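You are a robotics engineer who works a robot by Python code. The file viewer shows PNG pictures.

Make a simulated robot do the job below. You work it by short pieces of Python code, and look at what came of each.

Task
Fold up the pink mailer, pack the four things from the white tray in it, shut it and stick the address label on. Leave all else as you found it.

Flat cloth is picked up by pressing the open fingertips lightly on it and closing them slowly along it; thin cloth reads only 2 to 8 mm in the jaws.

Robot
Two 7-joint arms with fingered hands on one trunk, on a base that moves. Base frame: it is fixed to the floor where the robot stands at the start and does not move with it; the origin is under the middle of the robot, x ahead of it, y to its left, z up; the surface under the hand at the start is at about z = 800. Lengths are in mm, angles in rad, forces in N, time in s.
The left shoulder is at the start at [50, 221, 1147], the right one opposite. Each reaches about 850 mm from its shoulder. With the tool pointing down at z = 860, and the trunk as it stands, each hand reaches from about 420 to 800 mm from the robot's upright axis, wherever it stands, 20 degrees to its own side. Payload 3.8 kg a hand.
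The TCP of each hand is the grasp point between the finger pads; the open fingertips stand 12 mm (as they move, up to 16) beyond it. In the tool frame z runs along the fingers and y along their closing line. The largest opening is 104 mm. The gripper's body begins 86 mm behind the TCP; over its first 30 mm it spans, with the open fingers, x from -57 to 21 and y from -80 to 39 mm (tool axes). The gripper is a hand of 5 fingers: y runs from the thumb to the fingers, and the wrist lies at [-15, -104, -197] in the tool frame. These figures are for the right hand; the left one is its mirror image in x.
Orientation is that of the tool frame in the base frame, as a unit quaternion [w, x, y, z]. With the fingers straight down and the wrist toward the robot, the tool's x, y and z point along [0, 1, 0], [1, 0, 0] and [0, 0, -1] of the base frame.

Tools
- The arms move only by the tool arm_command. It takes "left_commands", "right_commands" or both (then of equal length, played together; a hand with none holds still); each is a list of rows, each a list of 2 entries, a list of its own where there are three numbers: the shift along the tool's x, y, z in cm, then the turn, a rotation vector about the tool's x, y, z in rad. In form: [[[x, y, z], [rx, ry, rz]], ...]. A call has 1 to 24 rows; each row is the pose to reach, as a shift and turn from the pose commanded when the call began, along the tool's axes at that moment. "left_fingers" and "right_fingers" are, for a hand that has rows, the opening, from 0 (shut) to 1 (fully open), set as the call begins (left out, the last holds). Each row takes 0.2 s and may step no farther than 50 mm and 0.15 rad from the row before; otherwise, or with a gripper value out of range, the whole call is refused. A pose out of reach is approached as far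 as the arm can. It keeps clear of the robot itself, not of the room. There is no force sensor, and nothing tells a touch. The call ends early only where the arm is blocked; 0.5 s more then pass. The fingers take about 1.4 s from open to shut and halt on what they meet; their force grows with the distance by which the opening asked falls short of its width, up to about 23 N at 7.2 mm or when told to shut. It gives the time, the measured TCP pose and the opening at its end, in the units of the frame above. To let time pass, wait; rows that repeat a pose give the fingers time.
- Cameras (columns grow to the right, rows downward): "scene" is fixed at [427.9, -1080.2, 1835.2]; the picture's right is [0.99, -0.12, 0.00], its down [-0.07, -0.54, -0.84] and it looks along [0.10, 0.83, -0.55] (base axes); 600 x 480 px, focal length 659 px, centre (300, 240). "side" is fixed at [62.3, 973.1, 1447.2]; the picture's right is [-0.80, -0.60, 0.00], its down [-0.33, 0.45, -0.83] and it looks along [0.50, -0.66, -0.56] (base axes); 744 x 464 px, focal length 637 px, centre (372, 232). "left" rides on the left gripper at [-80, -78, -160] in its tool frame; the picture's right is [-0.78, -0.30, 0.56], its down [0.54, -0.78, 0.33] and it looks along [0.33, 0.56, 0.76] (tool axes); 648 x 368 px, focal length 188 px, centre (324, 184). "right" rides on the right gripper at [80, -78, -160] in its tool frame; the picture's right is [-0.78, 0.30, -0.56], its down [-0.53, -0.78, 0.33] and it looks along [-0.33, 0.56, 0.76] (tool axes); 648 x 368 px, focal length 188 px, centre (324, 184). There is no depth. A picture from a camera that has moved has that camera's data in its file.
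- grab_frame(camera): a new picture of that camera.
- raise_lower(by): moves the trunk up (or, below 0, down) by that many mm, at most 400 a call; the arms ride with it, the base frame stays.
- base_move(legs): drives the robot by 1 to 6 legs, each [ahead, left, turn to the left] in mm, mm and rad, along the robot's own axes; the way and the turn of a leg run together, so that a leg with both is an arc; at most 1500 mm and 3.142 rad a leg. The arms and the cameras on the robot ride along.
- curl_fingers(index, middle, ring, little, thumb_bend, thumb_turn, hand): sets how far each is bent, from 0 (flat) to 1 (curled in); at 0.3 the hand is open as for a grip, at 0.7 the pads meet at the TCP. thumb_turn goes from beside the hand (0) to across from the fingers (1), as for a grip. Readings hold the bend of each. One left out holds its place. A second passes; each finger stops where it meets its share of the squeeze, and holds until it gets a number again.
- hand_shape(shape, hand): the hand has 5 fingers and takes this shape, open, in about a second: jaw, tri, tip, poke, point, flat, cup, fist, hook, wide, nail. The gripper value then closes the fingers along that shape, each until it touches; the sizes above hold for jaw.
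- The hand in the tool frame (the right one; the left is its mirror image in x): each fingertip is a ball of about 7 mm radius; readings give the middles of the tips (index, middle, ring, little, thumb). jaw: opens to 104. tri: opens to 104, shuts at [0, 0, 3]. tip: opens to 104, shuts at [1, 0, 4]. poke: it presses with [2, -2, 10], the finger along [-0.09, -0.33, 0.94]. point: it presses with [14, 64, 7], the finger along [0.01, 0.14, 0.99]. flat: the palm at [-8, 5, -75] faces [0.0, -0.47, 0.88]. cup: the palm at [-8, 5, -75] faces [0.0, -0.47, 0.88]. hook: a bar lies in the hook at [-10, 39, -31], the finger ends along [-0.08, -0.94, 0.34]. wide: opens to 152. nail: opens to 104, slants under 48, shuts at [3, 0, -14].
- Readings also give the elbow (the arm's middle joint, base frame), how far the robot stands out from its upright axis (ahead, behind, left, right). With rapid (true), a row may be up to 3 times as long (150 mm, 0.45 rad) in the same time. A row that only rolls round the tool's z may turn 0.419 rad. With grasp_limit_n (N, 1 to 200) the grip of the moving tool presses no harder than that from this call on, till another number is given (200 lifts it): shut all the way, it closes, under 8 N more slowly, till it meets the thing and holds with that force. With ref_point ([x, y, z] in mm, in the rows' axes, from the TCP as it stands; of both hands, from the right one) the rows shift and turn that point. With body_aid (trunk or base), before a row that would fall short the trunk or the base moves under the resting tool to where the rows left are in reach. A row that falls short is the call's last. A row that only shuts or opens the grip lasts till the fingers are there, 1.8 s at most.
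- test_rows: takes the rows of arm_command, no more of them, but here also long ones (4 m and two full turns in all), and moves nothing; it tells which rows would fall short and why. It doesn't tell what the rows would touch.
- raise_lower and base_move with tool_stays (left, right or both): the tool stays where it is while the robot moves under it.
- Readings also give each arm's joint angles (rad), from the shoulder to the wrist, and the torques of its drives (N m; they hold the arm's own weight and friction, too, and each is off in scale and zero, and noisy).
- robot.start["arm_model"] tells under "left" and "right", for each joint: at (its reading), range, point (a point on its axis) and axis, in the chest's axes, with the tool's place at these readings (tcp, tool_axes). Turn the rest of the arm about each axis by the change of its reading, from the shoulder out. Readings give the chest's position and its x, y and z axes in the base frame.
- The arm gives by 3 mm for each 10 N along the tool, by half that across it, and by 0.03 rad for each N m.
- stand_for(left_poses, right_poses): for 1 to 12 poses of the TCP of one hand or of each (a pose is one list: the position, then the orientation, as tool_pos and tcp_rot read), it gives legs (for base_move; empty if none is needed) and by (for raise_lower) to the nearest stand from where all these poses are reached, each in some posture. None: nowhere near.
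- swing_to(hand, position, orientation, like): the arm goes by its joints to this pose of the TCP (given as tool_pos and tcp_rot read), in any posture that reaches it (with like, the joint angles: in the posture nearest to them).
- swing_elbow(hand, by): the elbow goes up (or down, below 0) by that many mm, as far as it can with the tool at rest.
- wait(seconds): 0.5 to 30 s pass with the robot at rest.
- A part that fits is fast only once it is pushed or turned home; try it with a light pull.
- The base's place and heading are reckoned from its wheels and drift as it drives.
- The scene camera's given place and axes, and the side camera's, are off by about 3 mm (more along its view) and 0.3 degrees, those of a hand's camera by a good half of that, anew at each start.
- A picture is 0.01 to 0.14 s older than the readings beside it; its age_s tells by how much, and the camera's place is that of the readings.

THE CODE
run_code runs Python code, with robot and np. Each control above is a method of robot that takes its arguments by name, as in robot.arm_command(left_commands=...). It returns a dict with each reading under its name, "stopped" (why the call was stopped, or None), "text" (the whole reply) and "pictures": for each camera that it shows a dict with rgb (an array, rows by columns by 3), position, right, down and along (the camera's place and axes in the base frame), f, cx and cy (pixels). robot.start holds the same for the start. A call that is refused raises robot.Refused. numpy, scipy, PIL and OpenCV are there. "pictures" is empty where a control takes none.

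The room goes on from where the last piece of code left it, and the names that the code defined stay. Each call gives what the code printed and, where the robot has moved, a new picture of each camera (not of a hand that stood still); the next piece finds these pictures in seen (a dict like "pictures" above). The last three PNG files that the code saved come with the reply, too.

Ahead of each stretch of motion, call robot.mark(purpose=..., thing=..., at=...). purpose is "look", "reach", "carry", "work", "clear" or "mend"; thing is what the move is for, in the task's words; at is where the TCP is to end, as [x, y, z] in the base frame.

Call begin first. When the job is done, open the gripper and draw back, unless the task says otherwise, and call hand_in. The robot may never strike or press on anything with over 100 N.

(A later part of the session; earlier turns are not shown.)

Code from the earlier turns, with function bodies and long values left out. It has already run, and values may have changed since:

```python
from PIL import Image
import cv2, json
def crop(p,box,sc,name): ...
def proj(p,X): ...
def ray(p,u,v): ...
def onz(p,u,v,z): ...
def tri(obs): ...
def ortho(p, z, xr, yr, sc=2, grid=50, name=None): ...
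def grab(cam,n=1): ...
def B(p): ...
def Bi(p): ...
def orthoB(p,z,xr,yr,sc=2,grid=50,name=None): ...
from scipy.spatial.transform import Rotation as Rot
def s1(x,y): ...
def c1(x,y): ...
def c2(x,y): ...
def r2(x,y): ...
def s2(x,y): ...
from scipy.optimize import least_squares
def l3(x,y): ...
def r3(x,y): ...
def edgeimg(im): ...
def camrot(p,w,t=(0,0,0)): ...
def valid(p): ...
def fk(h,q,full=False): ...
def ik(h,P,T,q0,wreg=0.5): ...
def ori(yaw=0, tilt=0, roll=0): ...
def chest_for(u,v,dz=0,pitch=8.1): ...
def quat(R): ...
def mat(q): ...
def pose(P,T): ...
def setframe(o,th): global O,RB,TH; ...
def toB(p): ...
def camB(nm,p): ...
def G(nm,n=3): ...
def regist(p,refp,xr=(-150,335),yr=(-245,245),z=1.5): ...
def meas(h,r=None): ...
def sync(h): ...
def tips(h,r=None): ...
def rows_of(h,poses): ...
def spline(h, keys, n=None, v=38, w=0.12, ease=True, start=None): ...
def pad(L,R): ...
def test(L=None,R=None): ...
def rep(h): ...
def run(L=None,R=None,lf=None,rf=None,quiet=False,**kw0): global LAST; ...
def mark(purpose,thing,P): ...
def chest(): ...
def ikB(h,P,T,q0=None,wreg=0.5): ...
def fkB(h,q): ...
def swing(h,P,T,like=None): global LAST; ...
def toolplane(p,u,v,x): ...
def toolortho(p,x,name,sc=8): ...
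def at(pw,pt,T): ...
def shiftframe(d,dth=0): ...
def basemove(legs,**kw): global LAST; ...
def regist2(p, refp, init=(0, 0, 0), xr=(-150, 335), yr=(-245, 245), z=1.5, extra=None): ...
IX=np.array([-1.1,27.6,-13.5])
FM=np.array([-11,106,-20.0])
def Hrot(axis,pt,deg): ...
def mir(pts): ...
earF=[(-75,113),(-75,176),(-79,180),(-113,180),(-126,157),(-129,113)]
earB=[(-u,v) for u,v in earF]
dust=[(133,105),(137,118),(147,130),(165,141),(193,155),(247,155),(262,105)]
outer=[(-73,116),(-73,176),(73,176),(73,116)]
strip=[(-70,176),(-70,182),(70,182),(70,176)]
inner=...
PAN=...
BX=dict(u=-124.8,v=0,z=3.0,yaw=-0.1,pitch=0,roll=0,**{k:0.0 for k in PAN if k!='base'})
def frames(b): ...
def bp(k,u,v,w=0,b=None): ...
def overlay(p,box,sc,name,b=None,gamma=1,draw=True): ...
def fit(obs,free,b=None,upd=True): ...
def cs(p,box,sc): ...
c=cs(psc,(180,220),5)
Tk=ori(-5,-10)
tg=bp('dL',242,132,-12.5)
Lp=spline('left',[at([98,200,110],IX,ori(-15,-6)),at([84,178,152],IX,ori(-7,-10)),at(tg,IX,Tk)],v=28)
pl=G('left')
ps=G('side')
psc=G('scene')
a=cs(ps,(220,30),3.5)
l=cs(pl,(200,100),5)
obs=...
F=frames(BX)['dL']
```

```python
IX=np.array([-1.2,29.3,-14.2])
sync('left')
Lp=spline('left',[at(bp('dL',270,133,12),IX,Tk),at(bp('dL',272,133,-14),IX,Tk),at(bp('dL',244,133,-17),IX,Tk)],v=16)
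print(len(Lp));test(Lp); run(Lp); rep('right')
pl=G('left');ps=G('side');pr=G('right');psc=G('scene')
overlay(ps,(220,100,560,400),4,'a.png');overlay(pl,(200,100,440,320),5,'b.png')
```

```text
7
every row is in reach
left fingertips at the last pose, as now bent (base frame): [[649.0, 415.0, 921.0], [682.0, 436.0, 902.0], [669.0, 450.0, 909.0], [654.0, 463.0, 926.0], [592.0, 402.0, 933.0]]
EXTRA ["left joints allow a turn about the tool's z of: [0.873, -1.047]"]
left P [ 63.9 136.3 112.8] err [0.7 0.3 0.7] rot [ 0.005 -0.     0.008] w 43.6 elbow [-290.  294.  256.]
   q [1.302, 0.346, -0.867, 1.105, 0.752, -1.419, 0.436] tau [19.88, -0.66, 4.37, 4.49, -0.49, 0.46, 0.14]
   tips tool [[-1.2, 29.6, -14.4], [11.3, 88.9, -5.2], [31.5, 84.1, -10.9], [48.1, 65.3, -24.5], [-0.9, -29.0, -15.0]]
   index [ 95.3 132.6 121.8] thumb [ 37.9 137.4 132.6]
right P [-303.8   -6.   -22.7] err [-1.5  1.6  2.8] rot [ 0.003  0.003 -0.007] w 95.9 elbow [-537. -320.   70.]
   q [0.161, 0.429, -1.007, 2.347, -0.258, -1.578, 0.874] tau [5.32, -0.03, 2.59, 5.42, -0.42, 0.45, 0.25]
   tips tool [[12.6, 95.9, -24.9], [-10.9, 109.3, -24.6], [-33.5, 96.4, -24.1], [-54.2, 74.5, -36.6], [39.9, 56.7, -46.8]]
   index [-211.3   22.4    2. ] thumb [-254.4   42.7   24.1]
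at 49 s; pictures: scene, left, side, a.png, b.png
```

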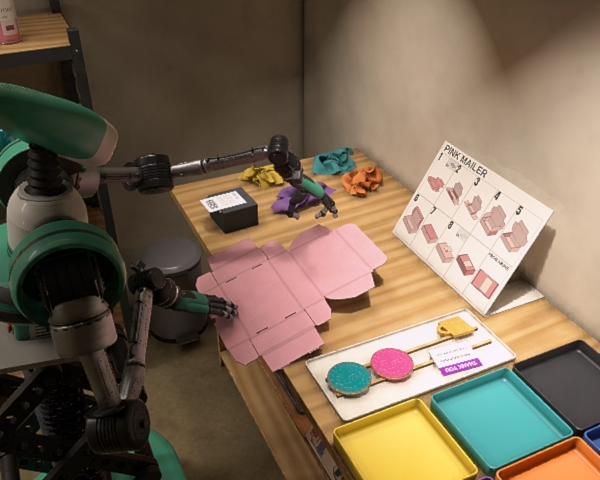

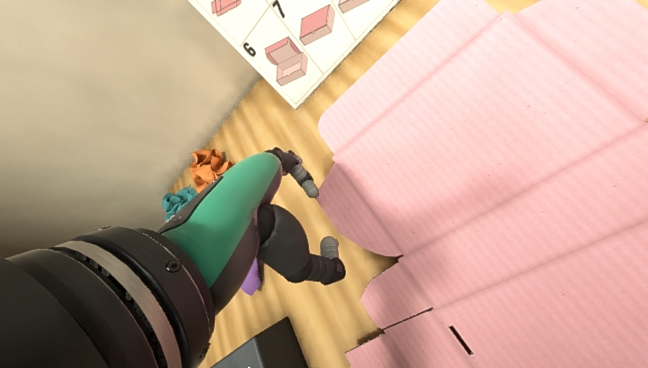

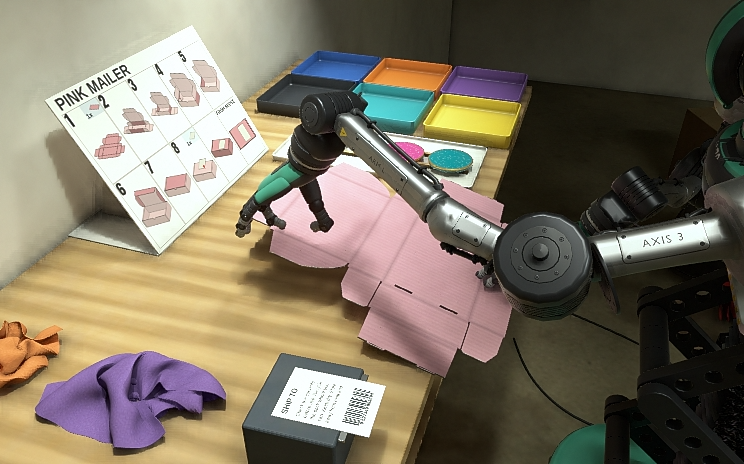

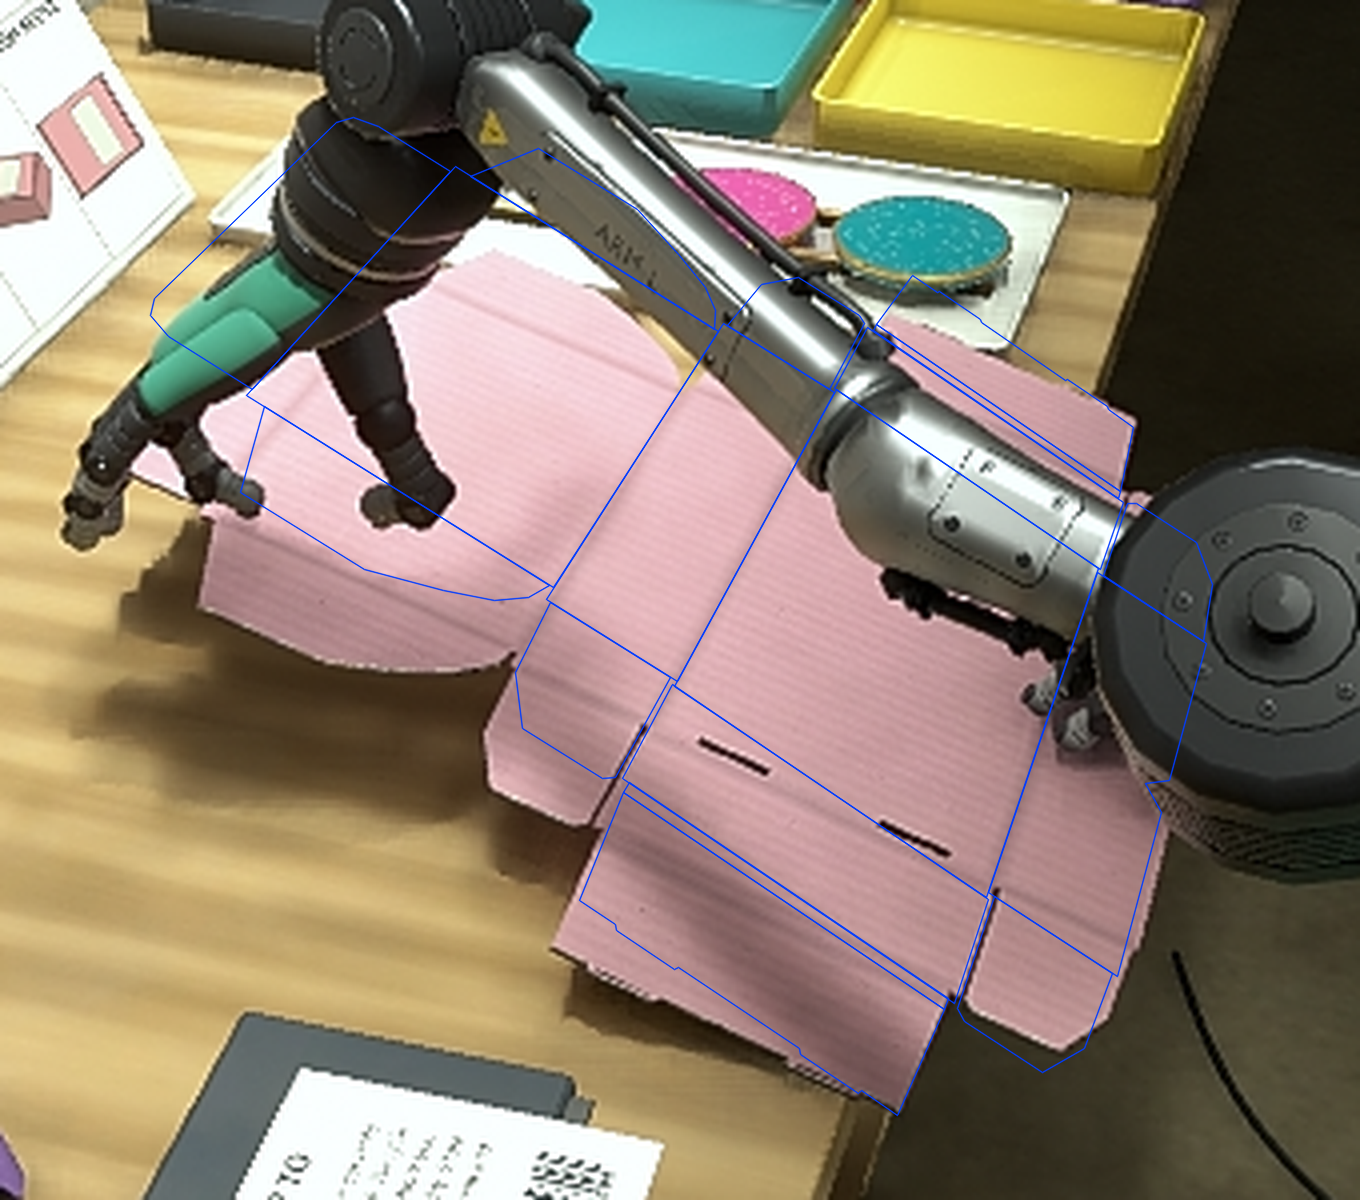

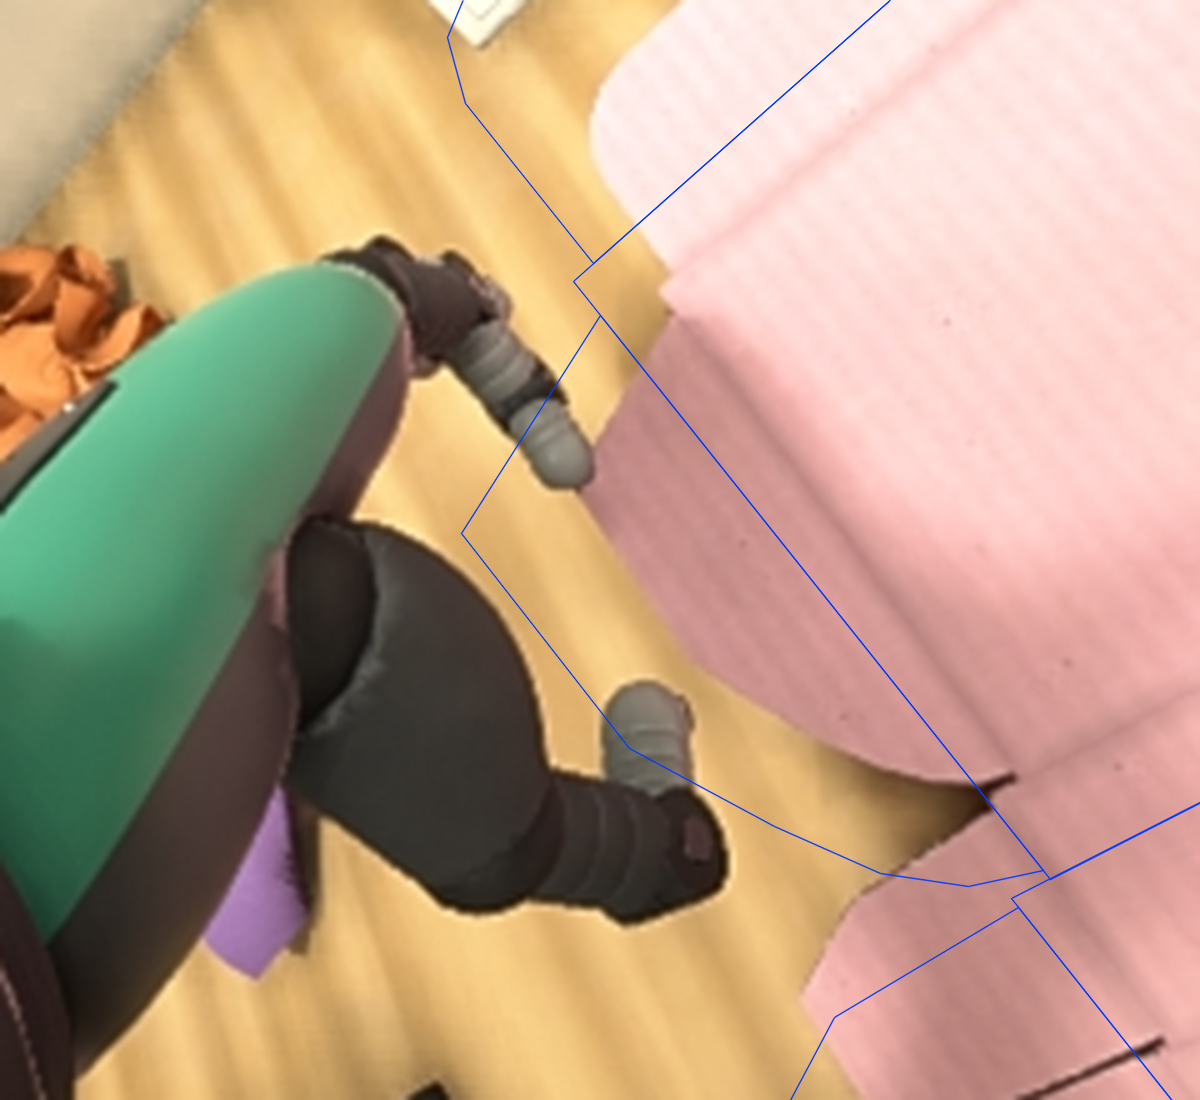

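```python
sync('left')
Lp=spline('left',[at([128,133,100],IX,Tk),at([138,133,62],IX,Tk),at([136,133,42],IX,Tk),at([114,133,41],IX,Tk)],v=24)
print(len(Lp));test(Lp); run(Lp); rep('right')
pl=G('left');ps=G('side');pr=G('right');psc=G('scene')
overlay(ps,(220,100,560,400),4,'a.png',draw=False);overlay(pl,(200,100,440,320),5,'b.png',draw=False)
```

```text
7
every row is in reach
left fingertips at the last pose, as now bent (base frame): [[667.0, 421.0, 841.0], [720.0, 446.0, 822.0], [712.0, 464.0, 828.0], [695.0, 478.0, 847.0], [610.0, 409.0, 852.0]]
EXTRA ["left joints allow a turn about the tool's z of: [0.524, -0.873]"]
left P [ 83.2 135.7  31.9] err [ 0.3 -1.2 -0.2] rot [ 0.002 -0.001 -0.005] w 44.3 elbow [-293.  273.  237.]
   q [1.241, 0.257, -0.878, 0.878, 0.709, -1.216, 0.354] tau [19.67, -1.06, 3.42, 4.98, -0.17, 0.42, 0.05]
   tips tool [[-0.6, 29.7, -13.7], [11.3, 88.9, -5.2], [31.5, 84.1, -10.9], [49.2, 68.5, -28.1], [-0.9, -28.6, -15.3]]
   index [114.7 132.2  40.3] thumb [ 57.7 137.2  51.9]
right P [-301.3   -6.4  -20.4] err [1.  1.2 5.1] rot [ 0.007 -0.015 -0.005] w 95.9 elbow [-537. -323.   70.]
   q [0.159, 0.435, -1.012, 2.354, -0.272, -1.571, 0.881] tau [4.14, 0.82, 2.11, 3.63, 0.12, 0.02, 0.19]
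   tips tool [[12.6, 95.9, -24.9], [-10.8, 108.2, -20.5], [-33.5, 96.4, -24.1], [-54.2, 74.5, -36.6], [39.9, 56.7, -46.8]]
   index [-209.2   22.     6.1] thumb [-252.8   42.2   27.5]
at 51 s; pictures: scene, left, side, a.png, b.png
```

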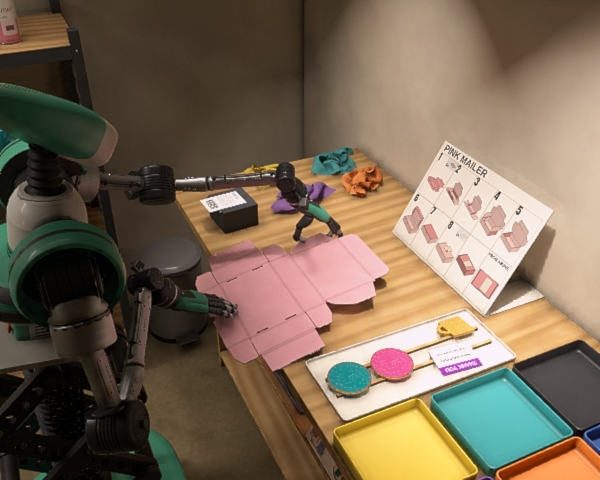

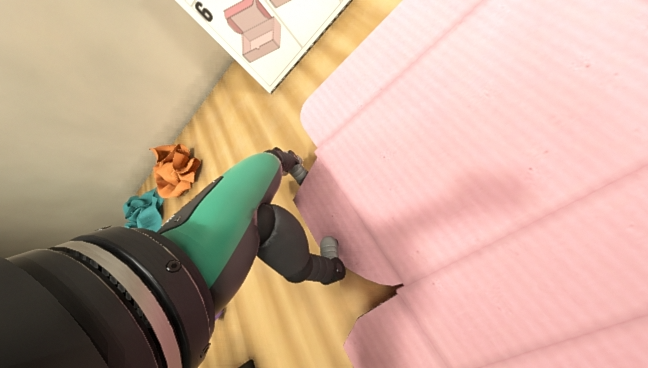

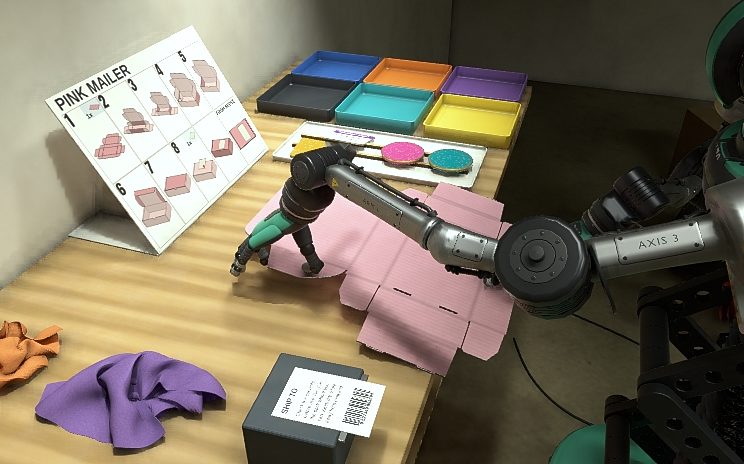

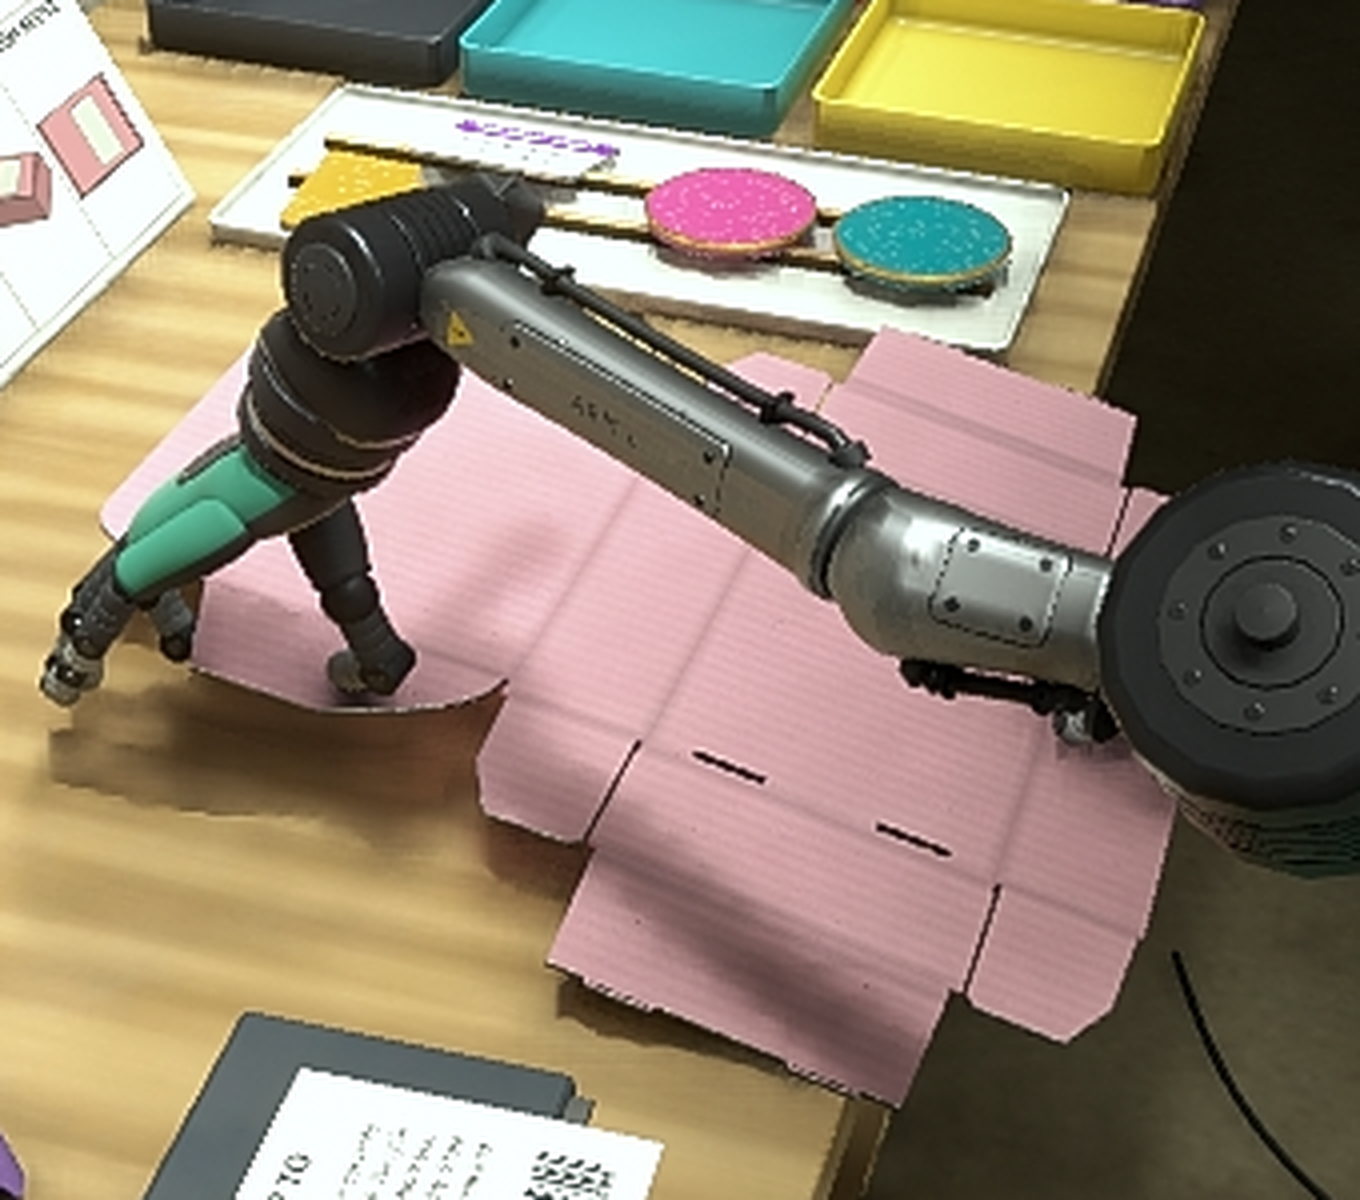

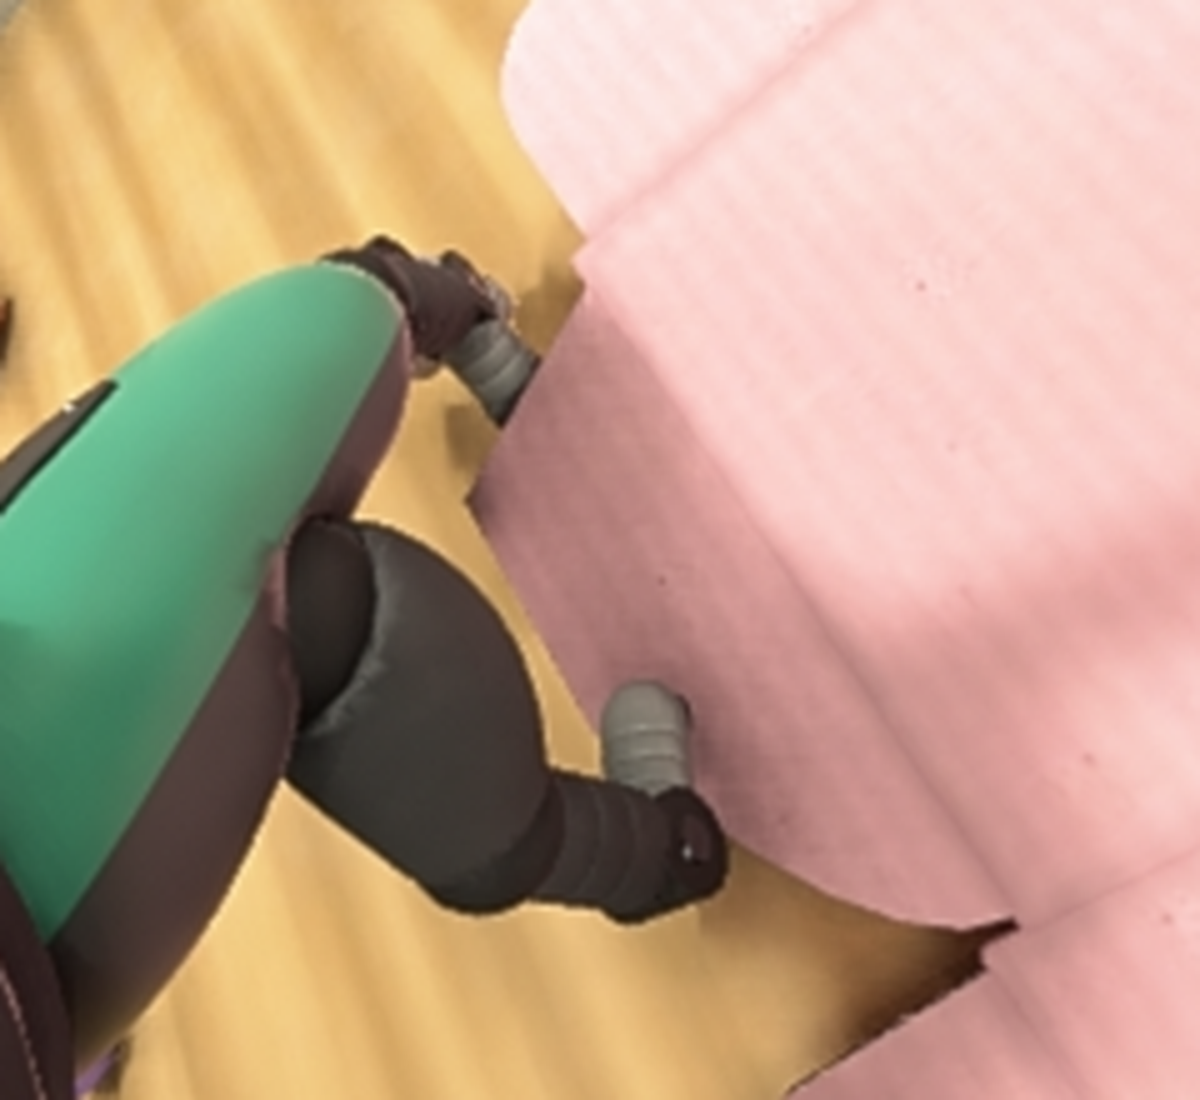

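```python
Th=ori(20,7)
Rp=spline('right',[at([-192,-2,22],FM,ori(11,1)),at([-140,-18,42],FM,ori(16,5)),at([-92,-30,30],FM,Th),at([-88,-30,12],FM,Th)],v=30)+[at([-88,-30,z],FM,Th) for z in (6,2.5)]
def lidpt(a,s=170,w=-9.5,v=133,c=(-53,3)):
    a=np.radians(a); return np.array([c[0]+s*np.cos(a)-w*np.sin(a),v,c[1]+s*np.sin(a)+w*np.cos(a)])
test(None,Rp)
mark('work','pink mailer back wall',at(lidpt(60),IX,Tk)[0])
run(None,Rp); print(np.round(tips('right'),1))
Lp=[at(lidpt(a,169),IX,Tk) for a in (18,23,30,38,46,53,58,60)]
test(Lp); run(Lp)
pl=G('left');ps=G('side');pr=G('right');psc=G('scene')
BX.update(u=-124.8,v=0,z=3,yaw=-0.1,pitch=0,back=60,lid=0,dL=0,front=0,oL=0,oR=0)
overlay(ps,(220,60,560,400),4,'a.png');overlay(pl,(200,60,560,368),3.5,'b.png');overlay(psc,(180,180,420,390),5,'c.png')
```

```text
every row is in reach
right fingertips at the last pose, as now bent (base frame): [[502.0, 218.0, 805.0], [526.0, 207.0, 802.0], [531.0, 183.0, 804.0], [526.0, 151.0, 813.0], [453.0, 215.0, 823.0]]
EXTRA ["right joints allow a turn about the tool's z of: [1.571, -4.014]"]
right P [-187.8  -53.   -27.8] err [0.5 1.9 2.5] rot [ 0.006 -0.003 -0.003] w 95.9 elbow [-506. -367.   97.]
   q [0.267, 0.583, -0.759, 2.19, 0.082, -1.18, 0.641] tau [6.1, 2.44, 3.28, 4.51, 0.08, 0.27, 0.23]
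   tips tool [[12.6, 95.9, -24.9], [-11.5, 109.1, -23.7], [-32.5, 98.3, -24.9], [-54.2, 74.5, -36.6], [39.9, 56.7, -46.8]]
   index [-105.5  -10.1    9.1] thumb [-153.9    1.4   26. ]
[[-105.5  -10.1    9.1]
 [ -84.9  -28.2    9.5]
 [ -88.   -51.7    9.2]
 [-104.2  -80.6   17.7]
 [-153.9    1.4   26. ]]
every row is in reach
left fingertips at the last pose, as now bent (base frame): [[597.0, 399.0, 943.0], [650.0, 423.0, 926.0], [641.0, 442.0, 932.0], [626.0, 457.0, 951.0], [539.0, 387.0, 956.0]]
EXTRA ["left joints allow a turn about the tool's z of: [1.396, -1.571]"]
left P [  7.  137.  134.3] err [-1.6  0.1 -1.4] rot [ 0.001  0.001 -0.003] w 45.3 elbow [-314.  334.  236.]
   q [1.213, 0.482, -0.824, 1.454, 0.777, -1.564, 0.552] tau [18.79, -0.52, 4.78, 4.29, -0.43, 0.41, 0.04]
   tips tool [[-0.6, 30.9, -12.8], [11.3, 88.9, -5.2], [31.5, 84.1, -10.9], [49.2, 68.5, -28.1], [-1.1, -29.9, -15.6]]
   index [ 39.5 133.5 141.5] thumb [-19.7 138.3 154.9]
at 55 s; pictures: scene, right, left, side, a.png, b.png, c.png
```

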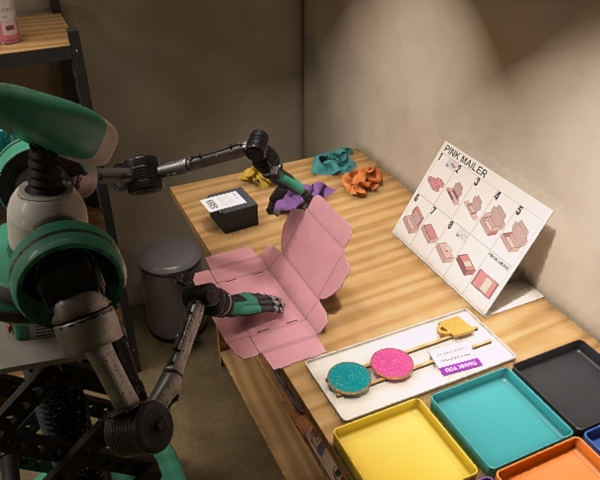

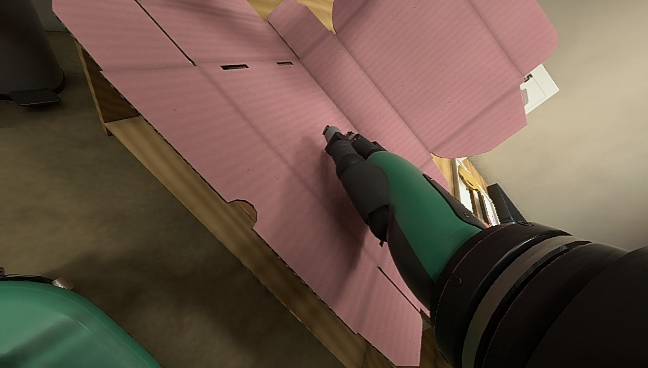

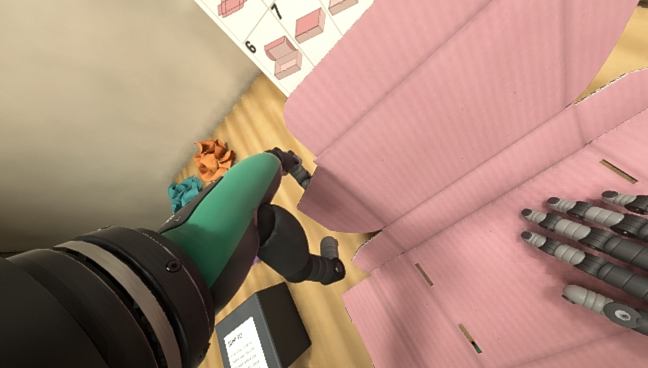

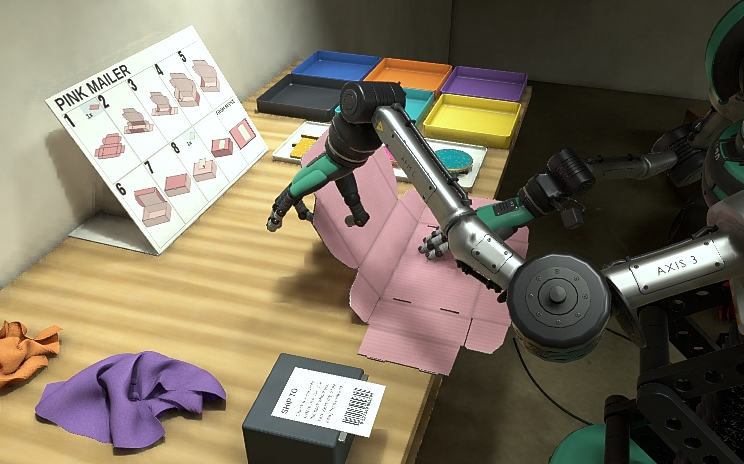

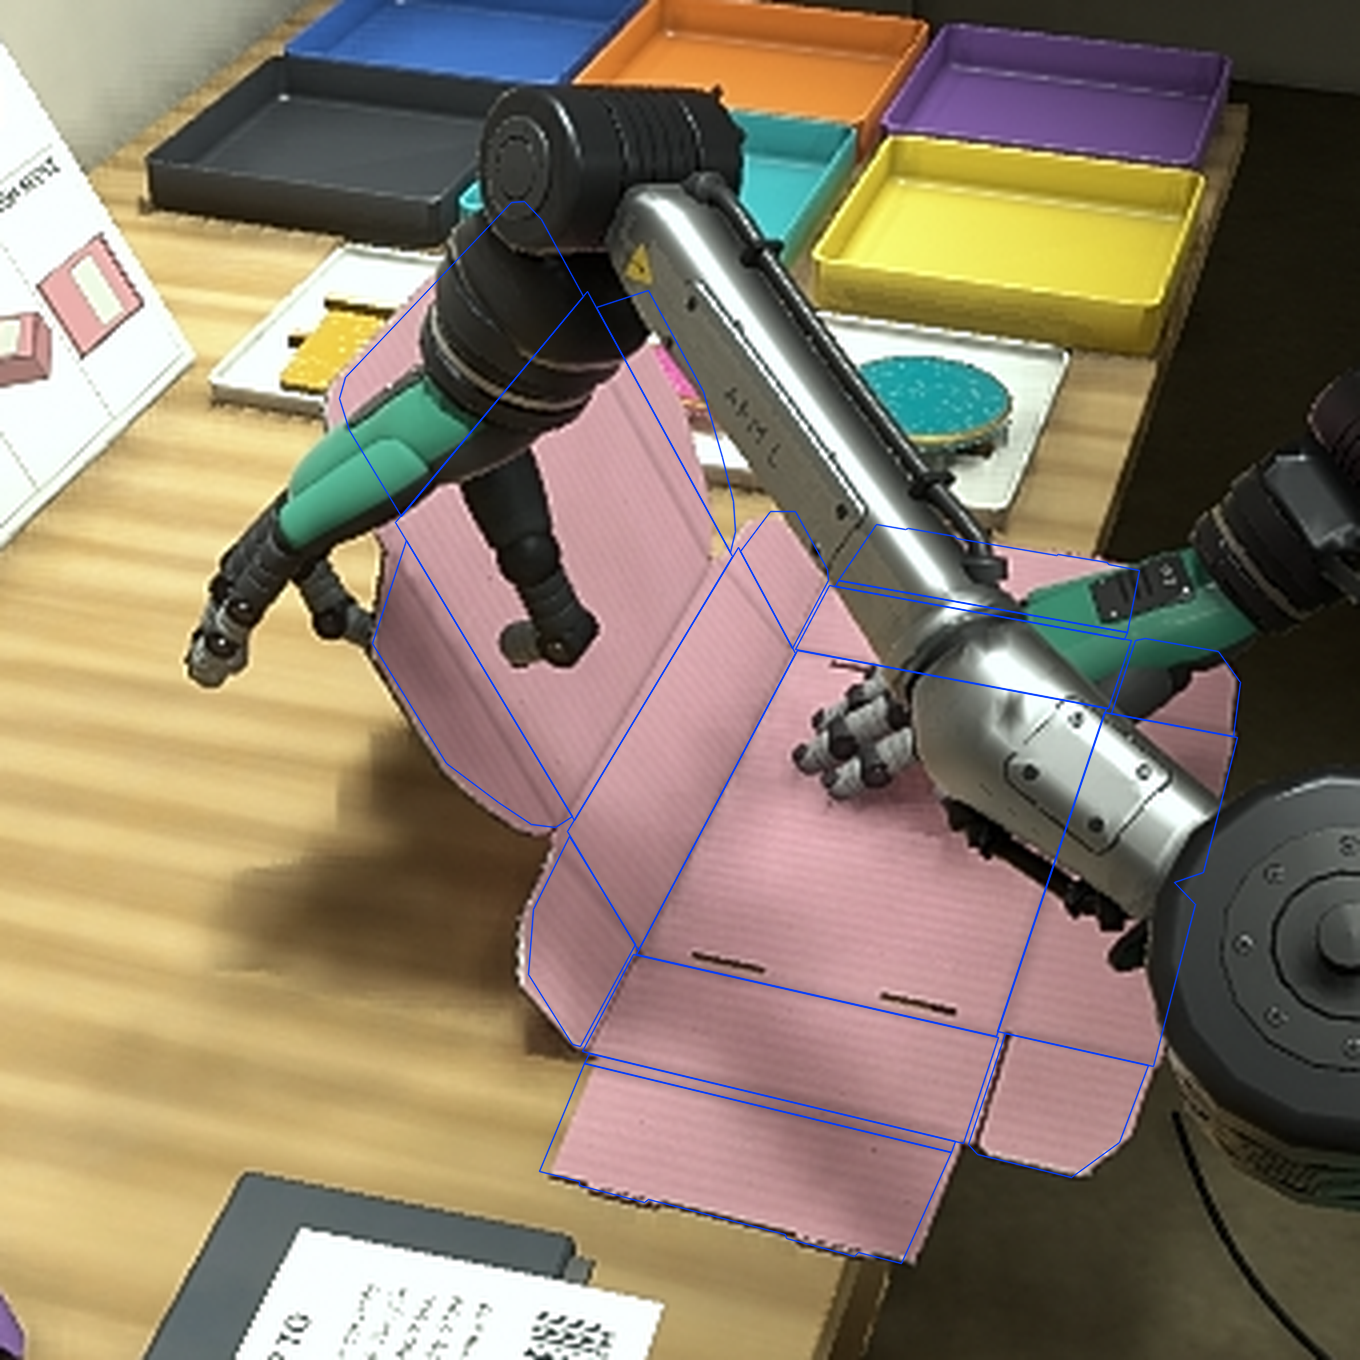

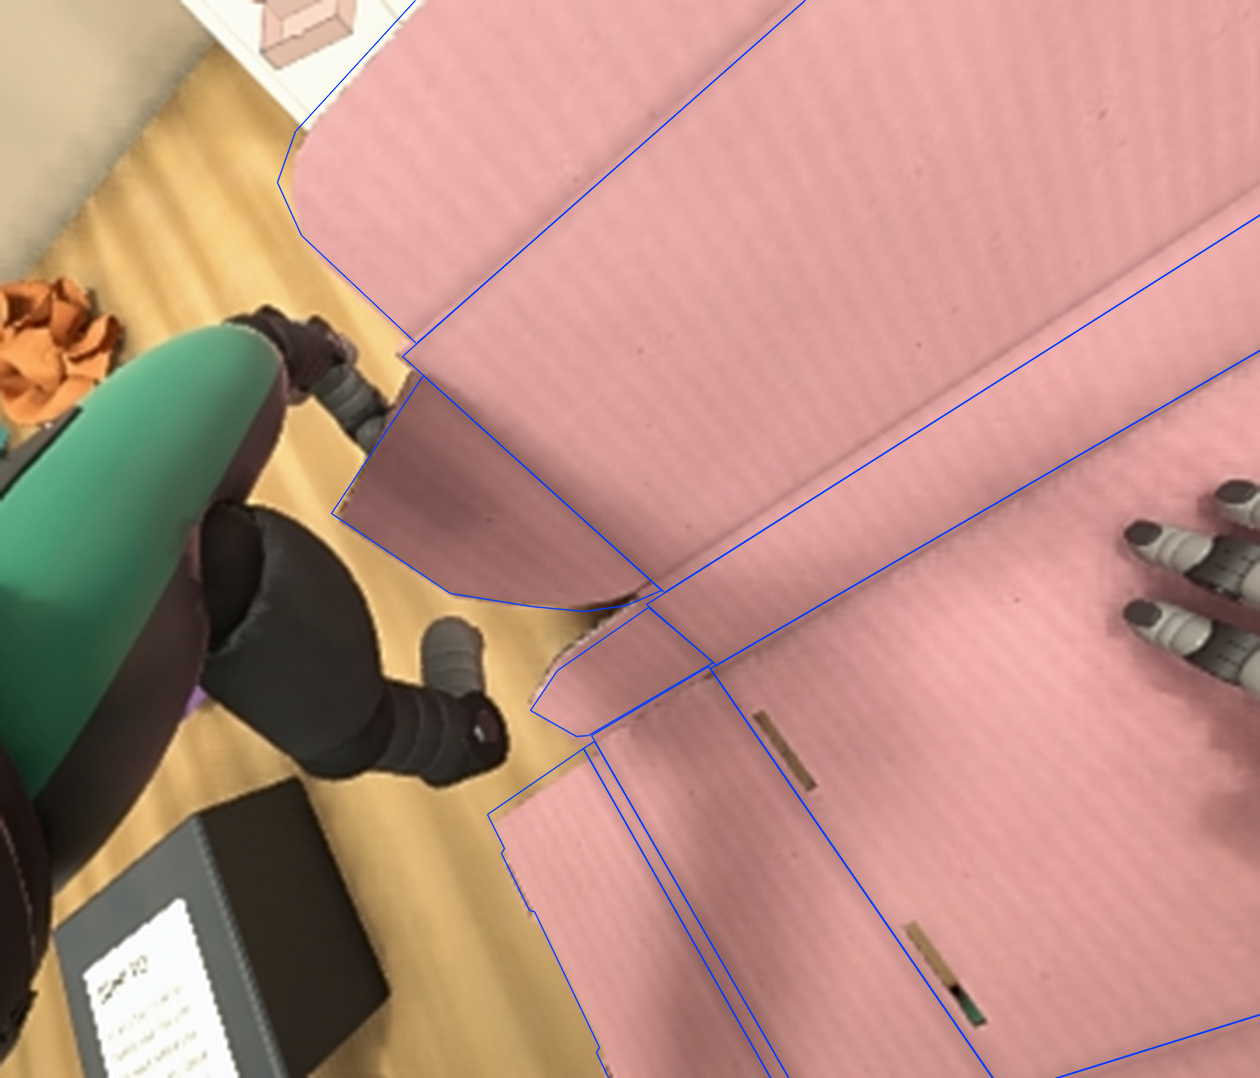

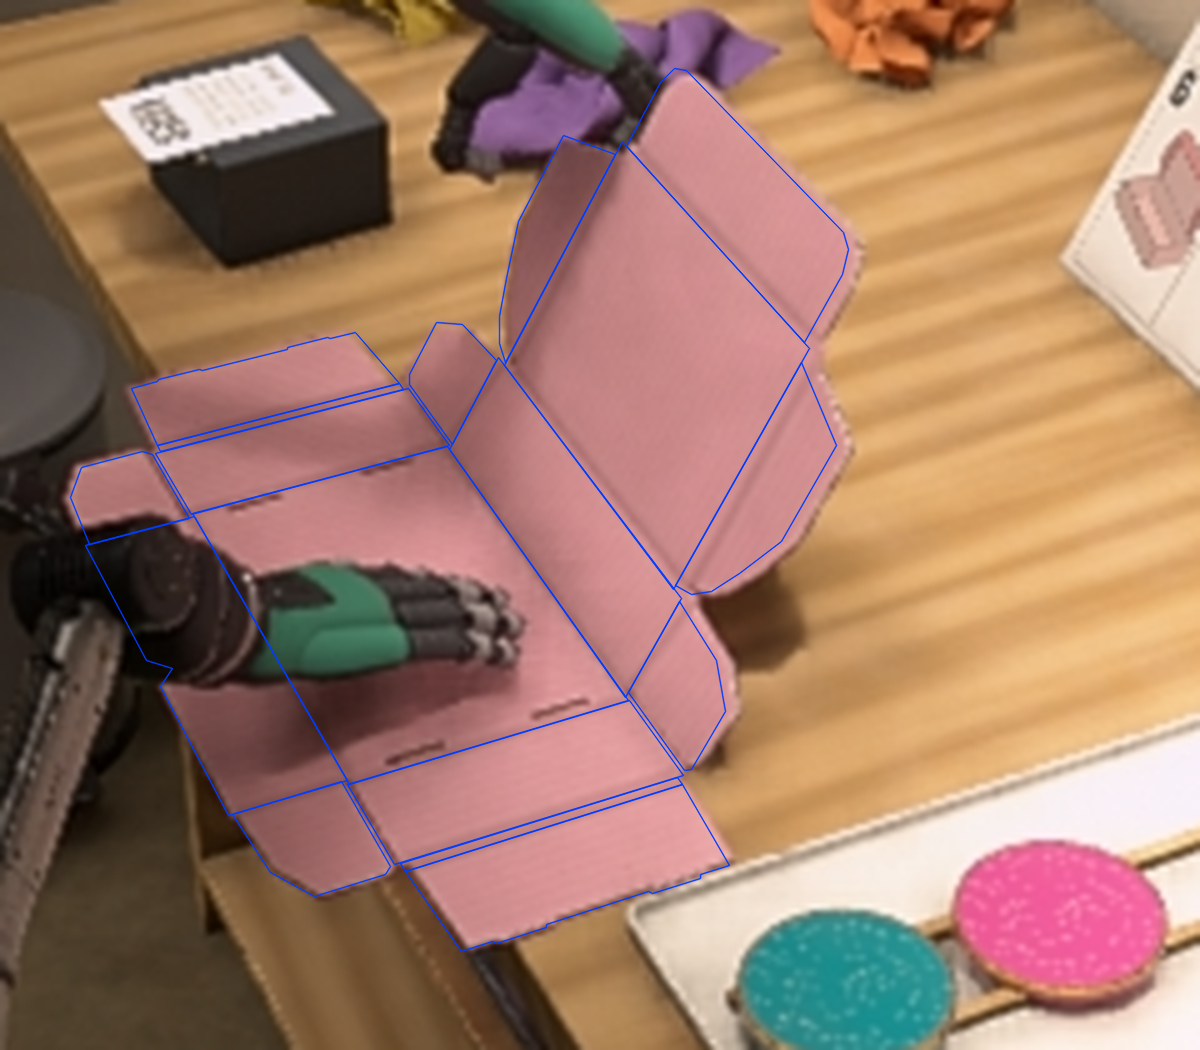

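```python
a=cs(ps,(220,60),4);l=cs(pl,(200,60),3.5);c=cs(psc,(180,180),5)
obs=[a(728,963,'base',38,110),a(918,1004,'base',-38,110),a(550,1173,'iL',66,240),a(914,1264,'iL',-66,240),a(1082,1176,'eFL',-113,180),a(520,985,'eBL',113,180),a(722,560,'lid',131,-108),
 l(785,752,'base',38,110),l(945,974,'base',-38,110),l(338,518,'dL',247,155),l(396,354,'lid',270,105),l(636,597,'lid',132,105),l(499,823,'iL',66,240),l(531,700,'eBL',113,180),
 c(852,440,'dR',247,-155),c(822,346,'lid',270,-105),c(690,594,'lid',131,-108),c(560,709,'base',38,-110),c(415,754,'base',-38,-110),c(738,708,'eBR',113,-180)]
fit(obs,['u','v','yaw','back','lid','dL'])
print('index in flap coords',np.linalg.inv(frames(BX)['dL'])@np.r_[tips('left')[0],1])
cu=BX['u']+72
Lp=[at(lidpt(a,168,c=(cu,3)),IX,Tk) for a in (63,69,77,85,93,100,106,110,112)]
test(Lp)
mark('work','pink mailer back wall',Lp[-1][0])
run(Lp)
pl=G('left');ps=G('side');pr=G('right');psc=G('scene')
BX.update(back=104)
overlay(pr,(0,0,648,368),2,'a.png');overlay(pl,(100,0,648,368),2.5,'b.png');overlay(psc,(180,160,420,390),5,'c.png')
```

```text
{'u': -125.6, 'v': 0.1, 'yaw': 0.8, 'back': 51.7, 'lid': 7.9, 'dL': 6.1} res [0.1, 0.8, 0.2, 0.7, 0.0, 0.8, 0.2, 0.1, 0.1, -0.0, 0.8, -0.5, -1.5, 0.2, -0.6, -0.6, -0.3, -0.3, -2.0, 0.3, -0.2, 0.1, 5.0, -4.0, -2.5, 0.8, -0.6, 2.1, -0.3, 1.2, 0.1, 0.7, -0.1, -0.1, -0.1, 0.3, -0.2, 0.4, -0.3, 0.4]
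index in flap coords [240.12985924 130.40394912  -6.42570279   1.        ]
every row is in reach
left fingertips at the last pose, as now bent (base frame): [[457.0, 355.0, 961.0], [509.0, 379.0, 944.0], [501.0, 397.0, 950.0], [485.0, 412.0, 969.0], [399.0, 342.0, 974.0]]
EXTRA ["left joints allow a turn about the tool's z of: [3.491, -2.443]"]
left P [-138.8  135.8  154.1] err [ 0.1 -1.1  0.7] rot [-0.001 -0.003 -0.003] w 44.8 elbow [-369.  399.  214.]
   q [1.004, 0.74, -0.73, 2.115, 0.86, -1.778, 0.841] tau [13.2, 1.23, 4.08, 2.69, -0.51, 0.26, 0.02]
   tips tool [[-0.9, 29.7, -13.7], [11.3, 88.9, -5.2], [31.5, 84.1, -10.9], [49.2, 68.5, -28.1], [-1.1, -29.9, -15.6]]
   index [-107.4  132.1  162.5] thumb [-165.6  137.1  174.6]
at 58 s; pictures: scene, left, side, a.png, b.png, c.png
```

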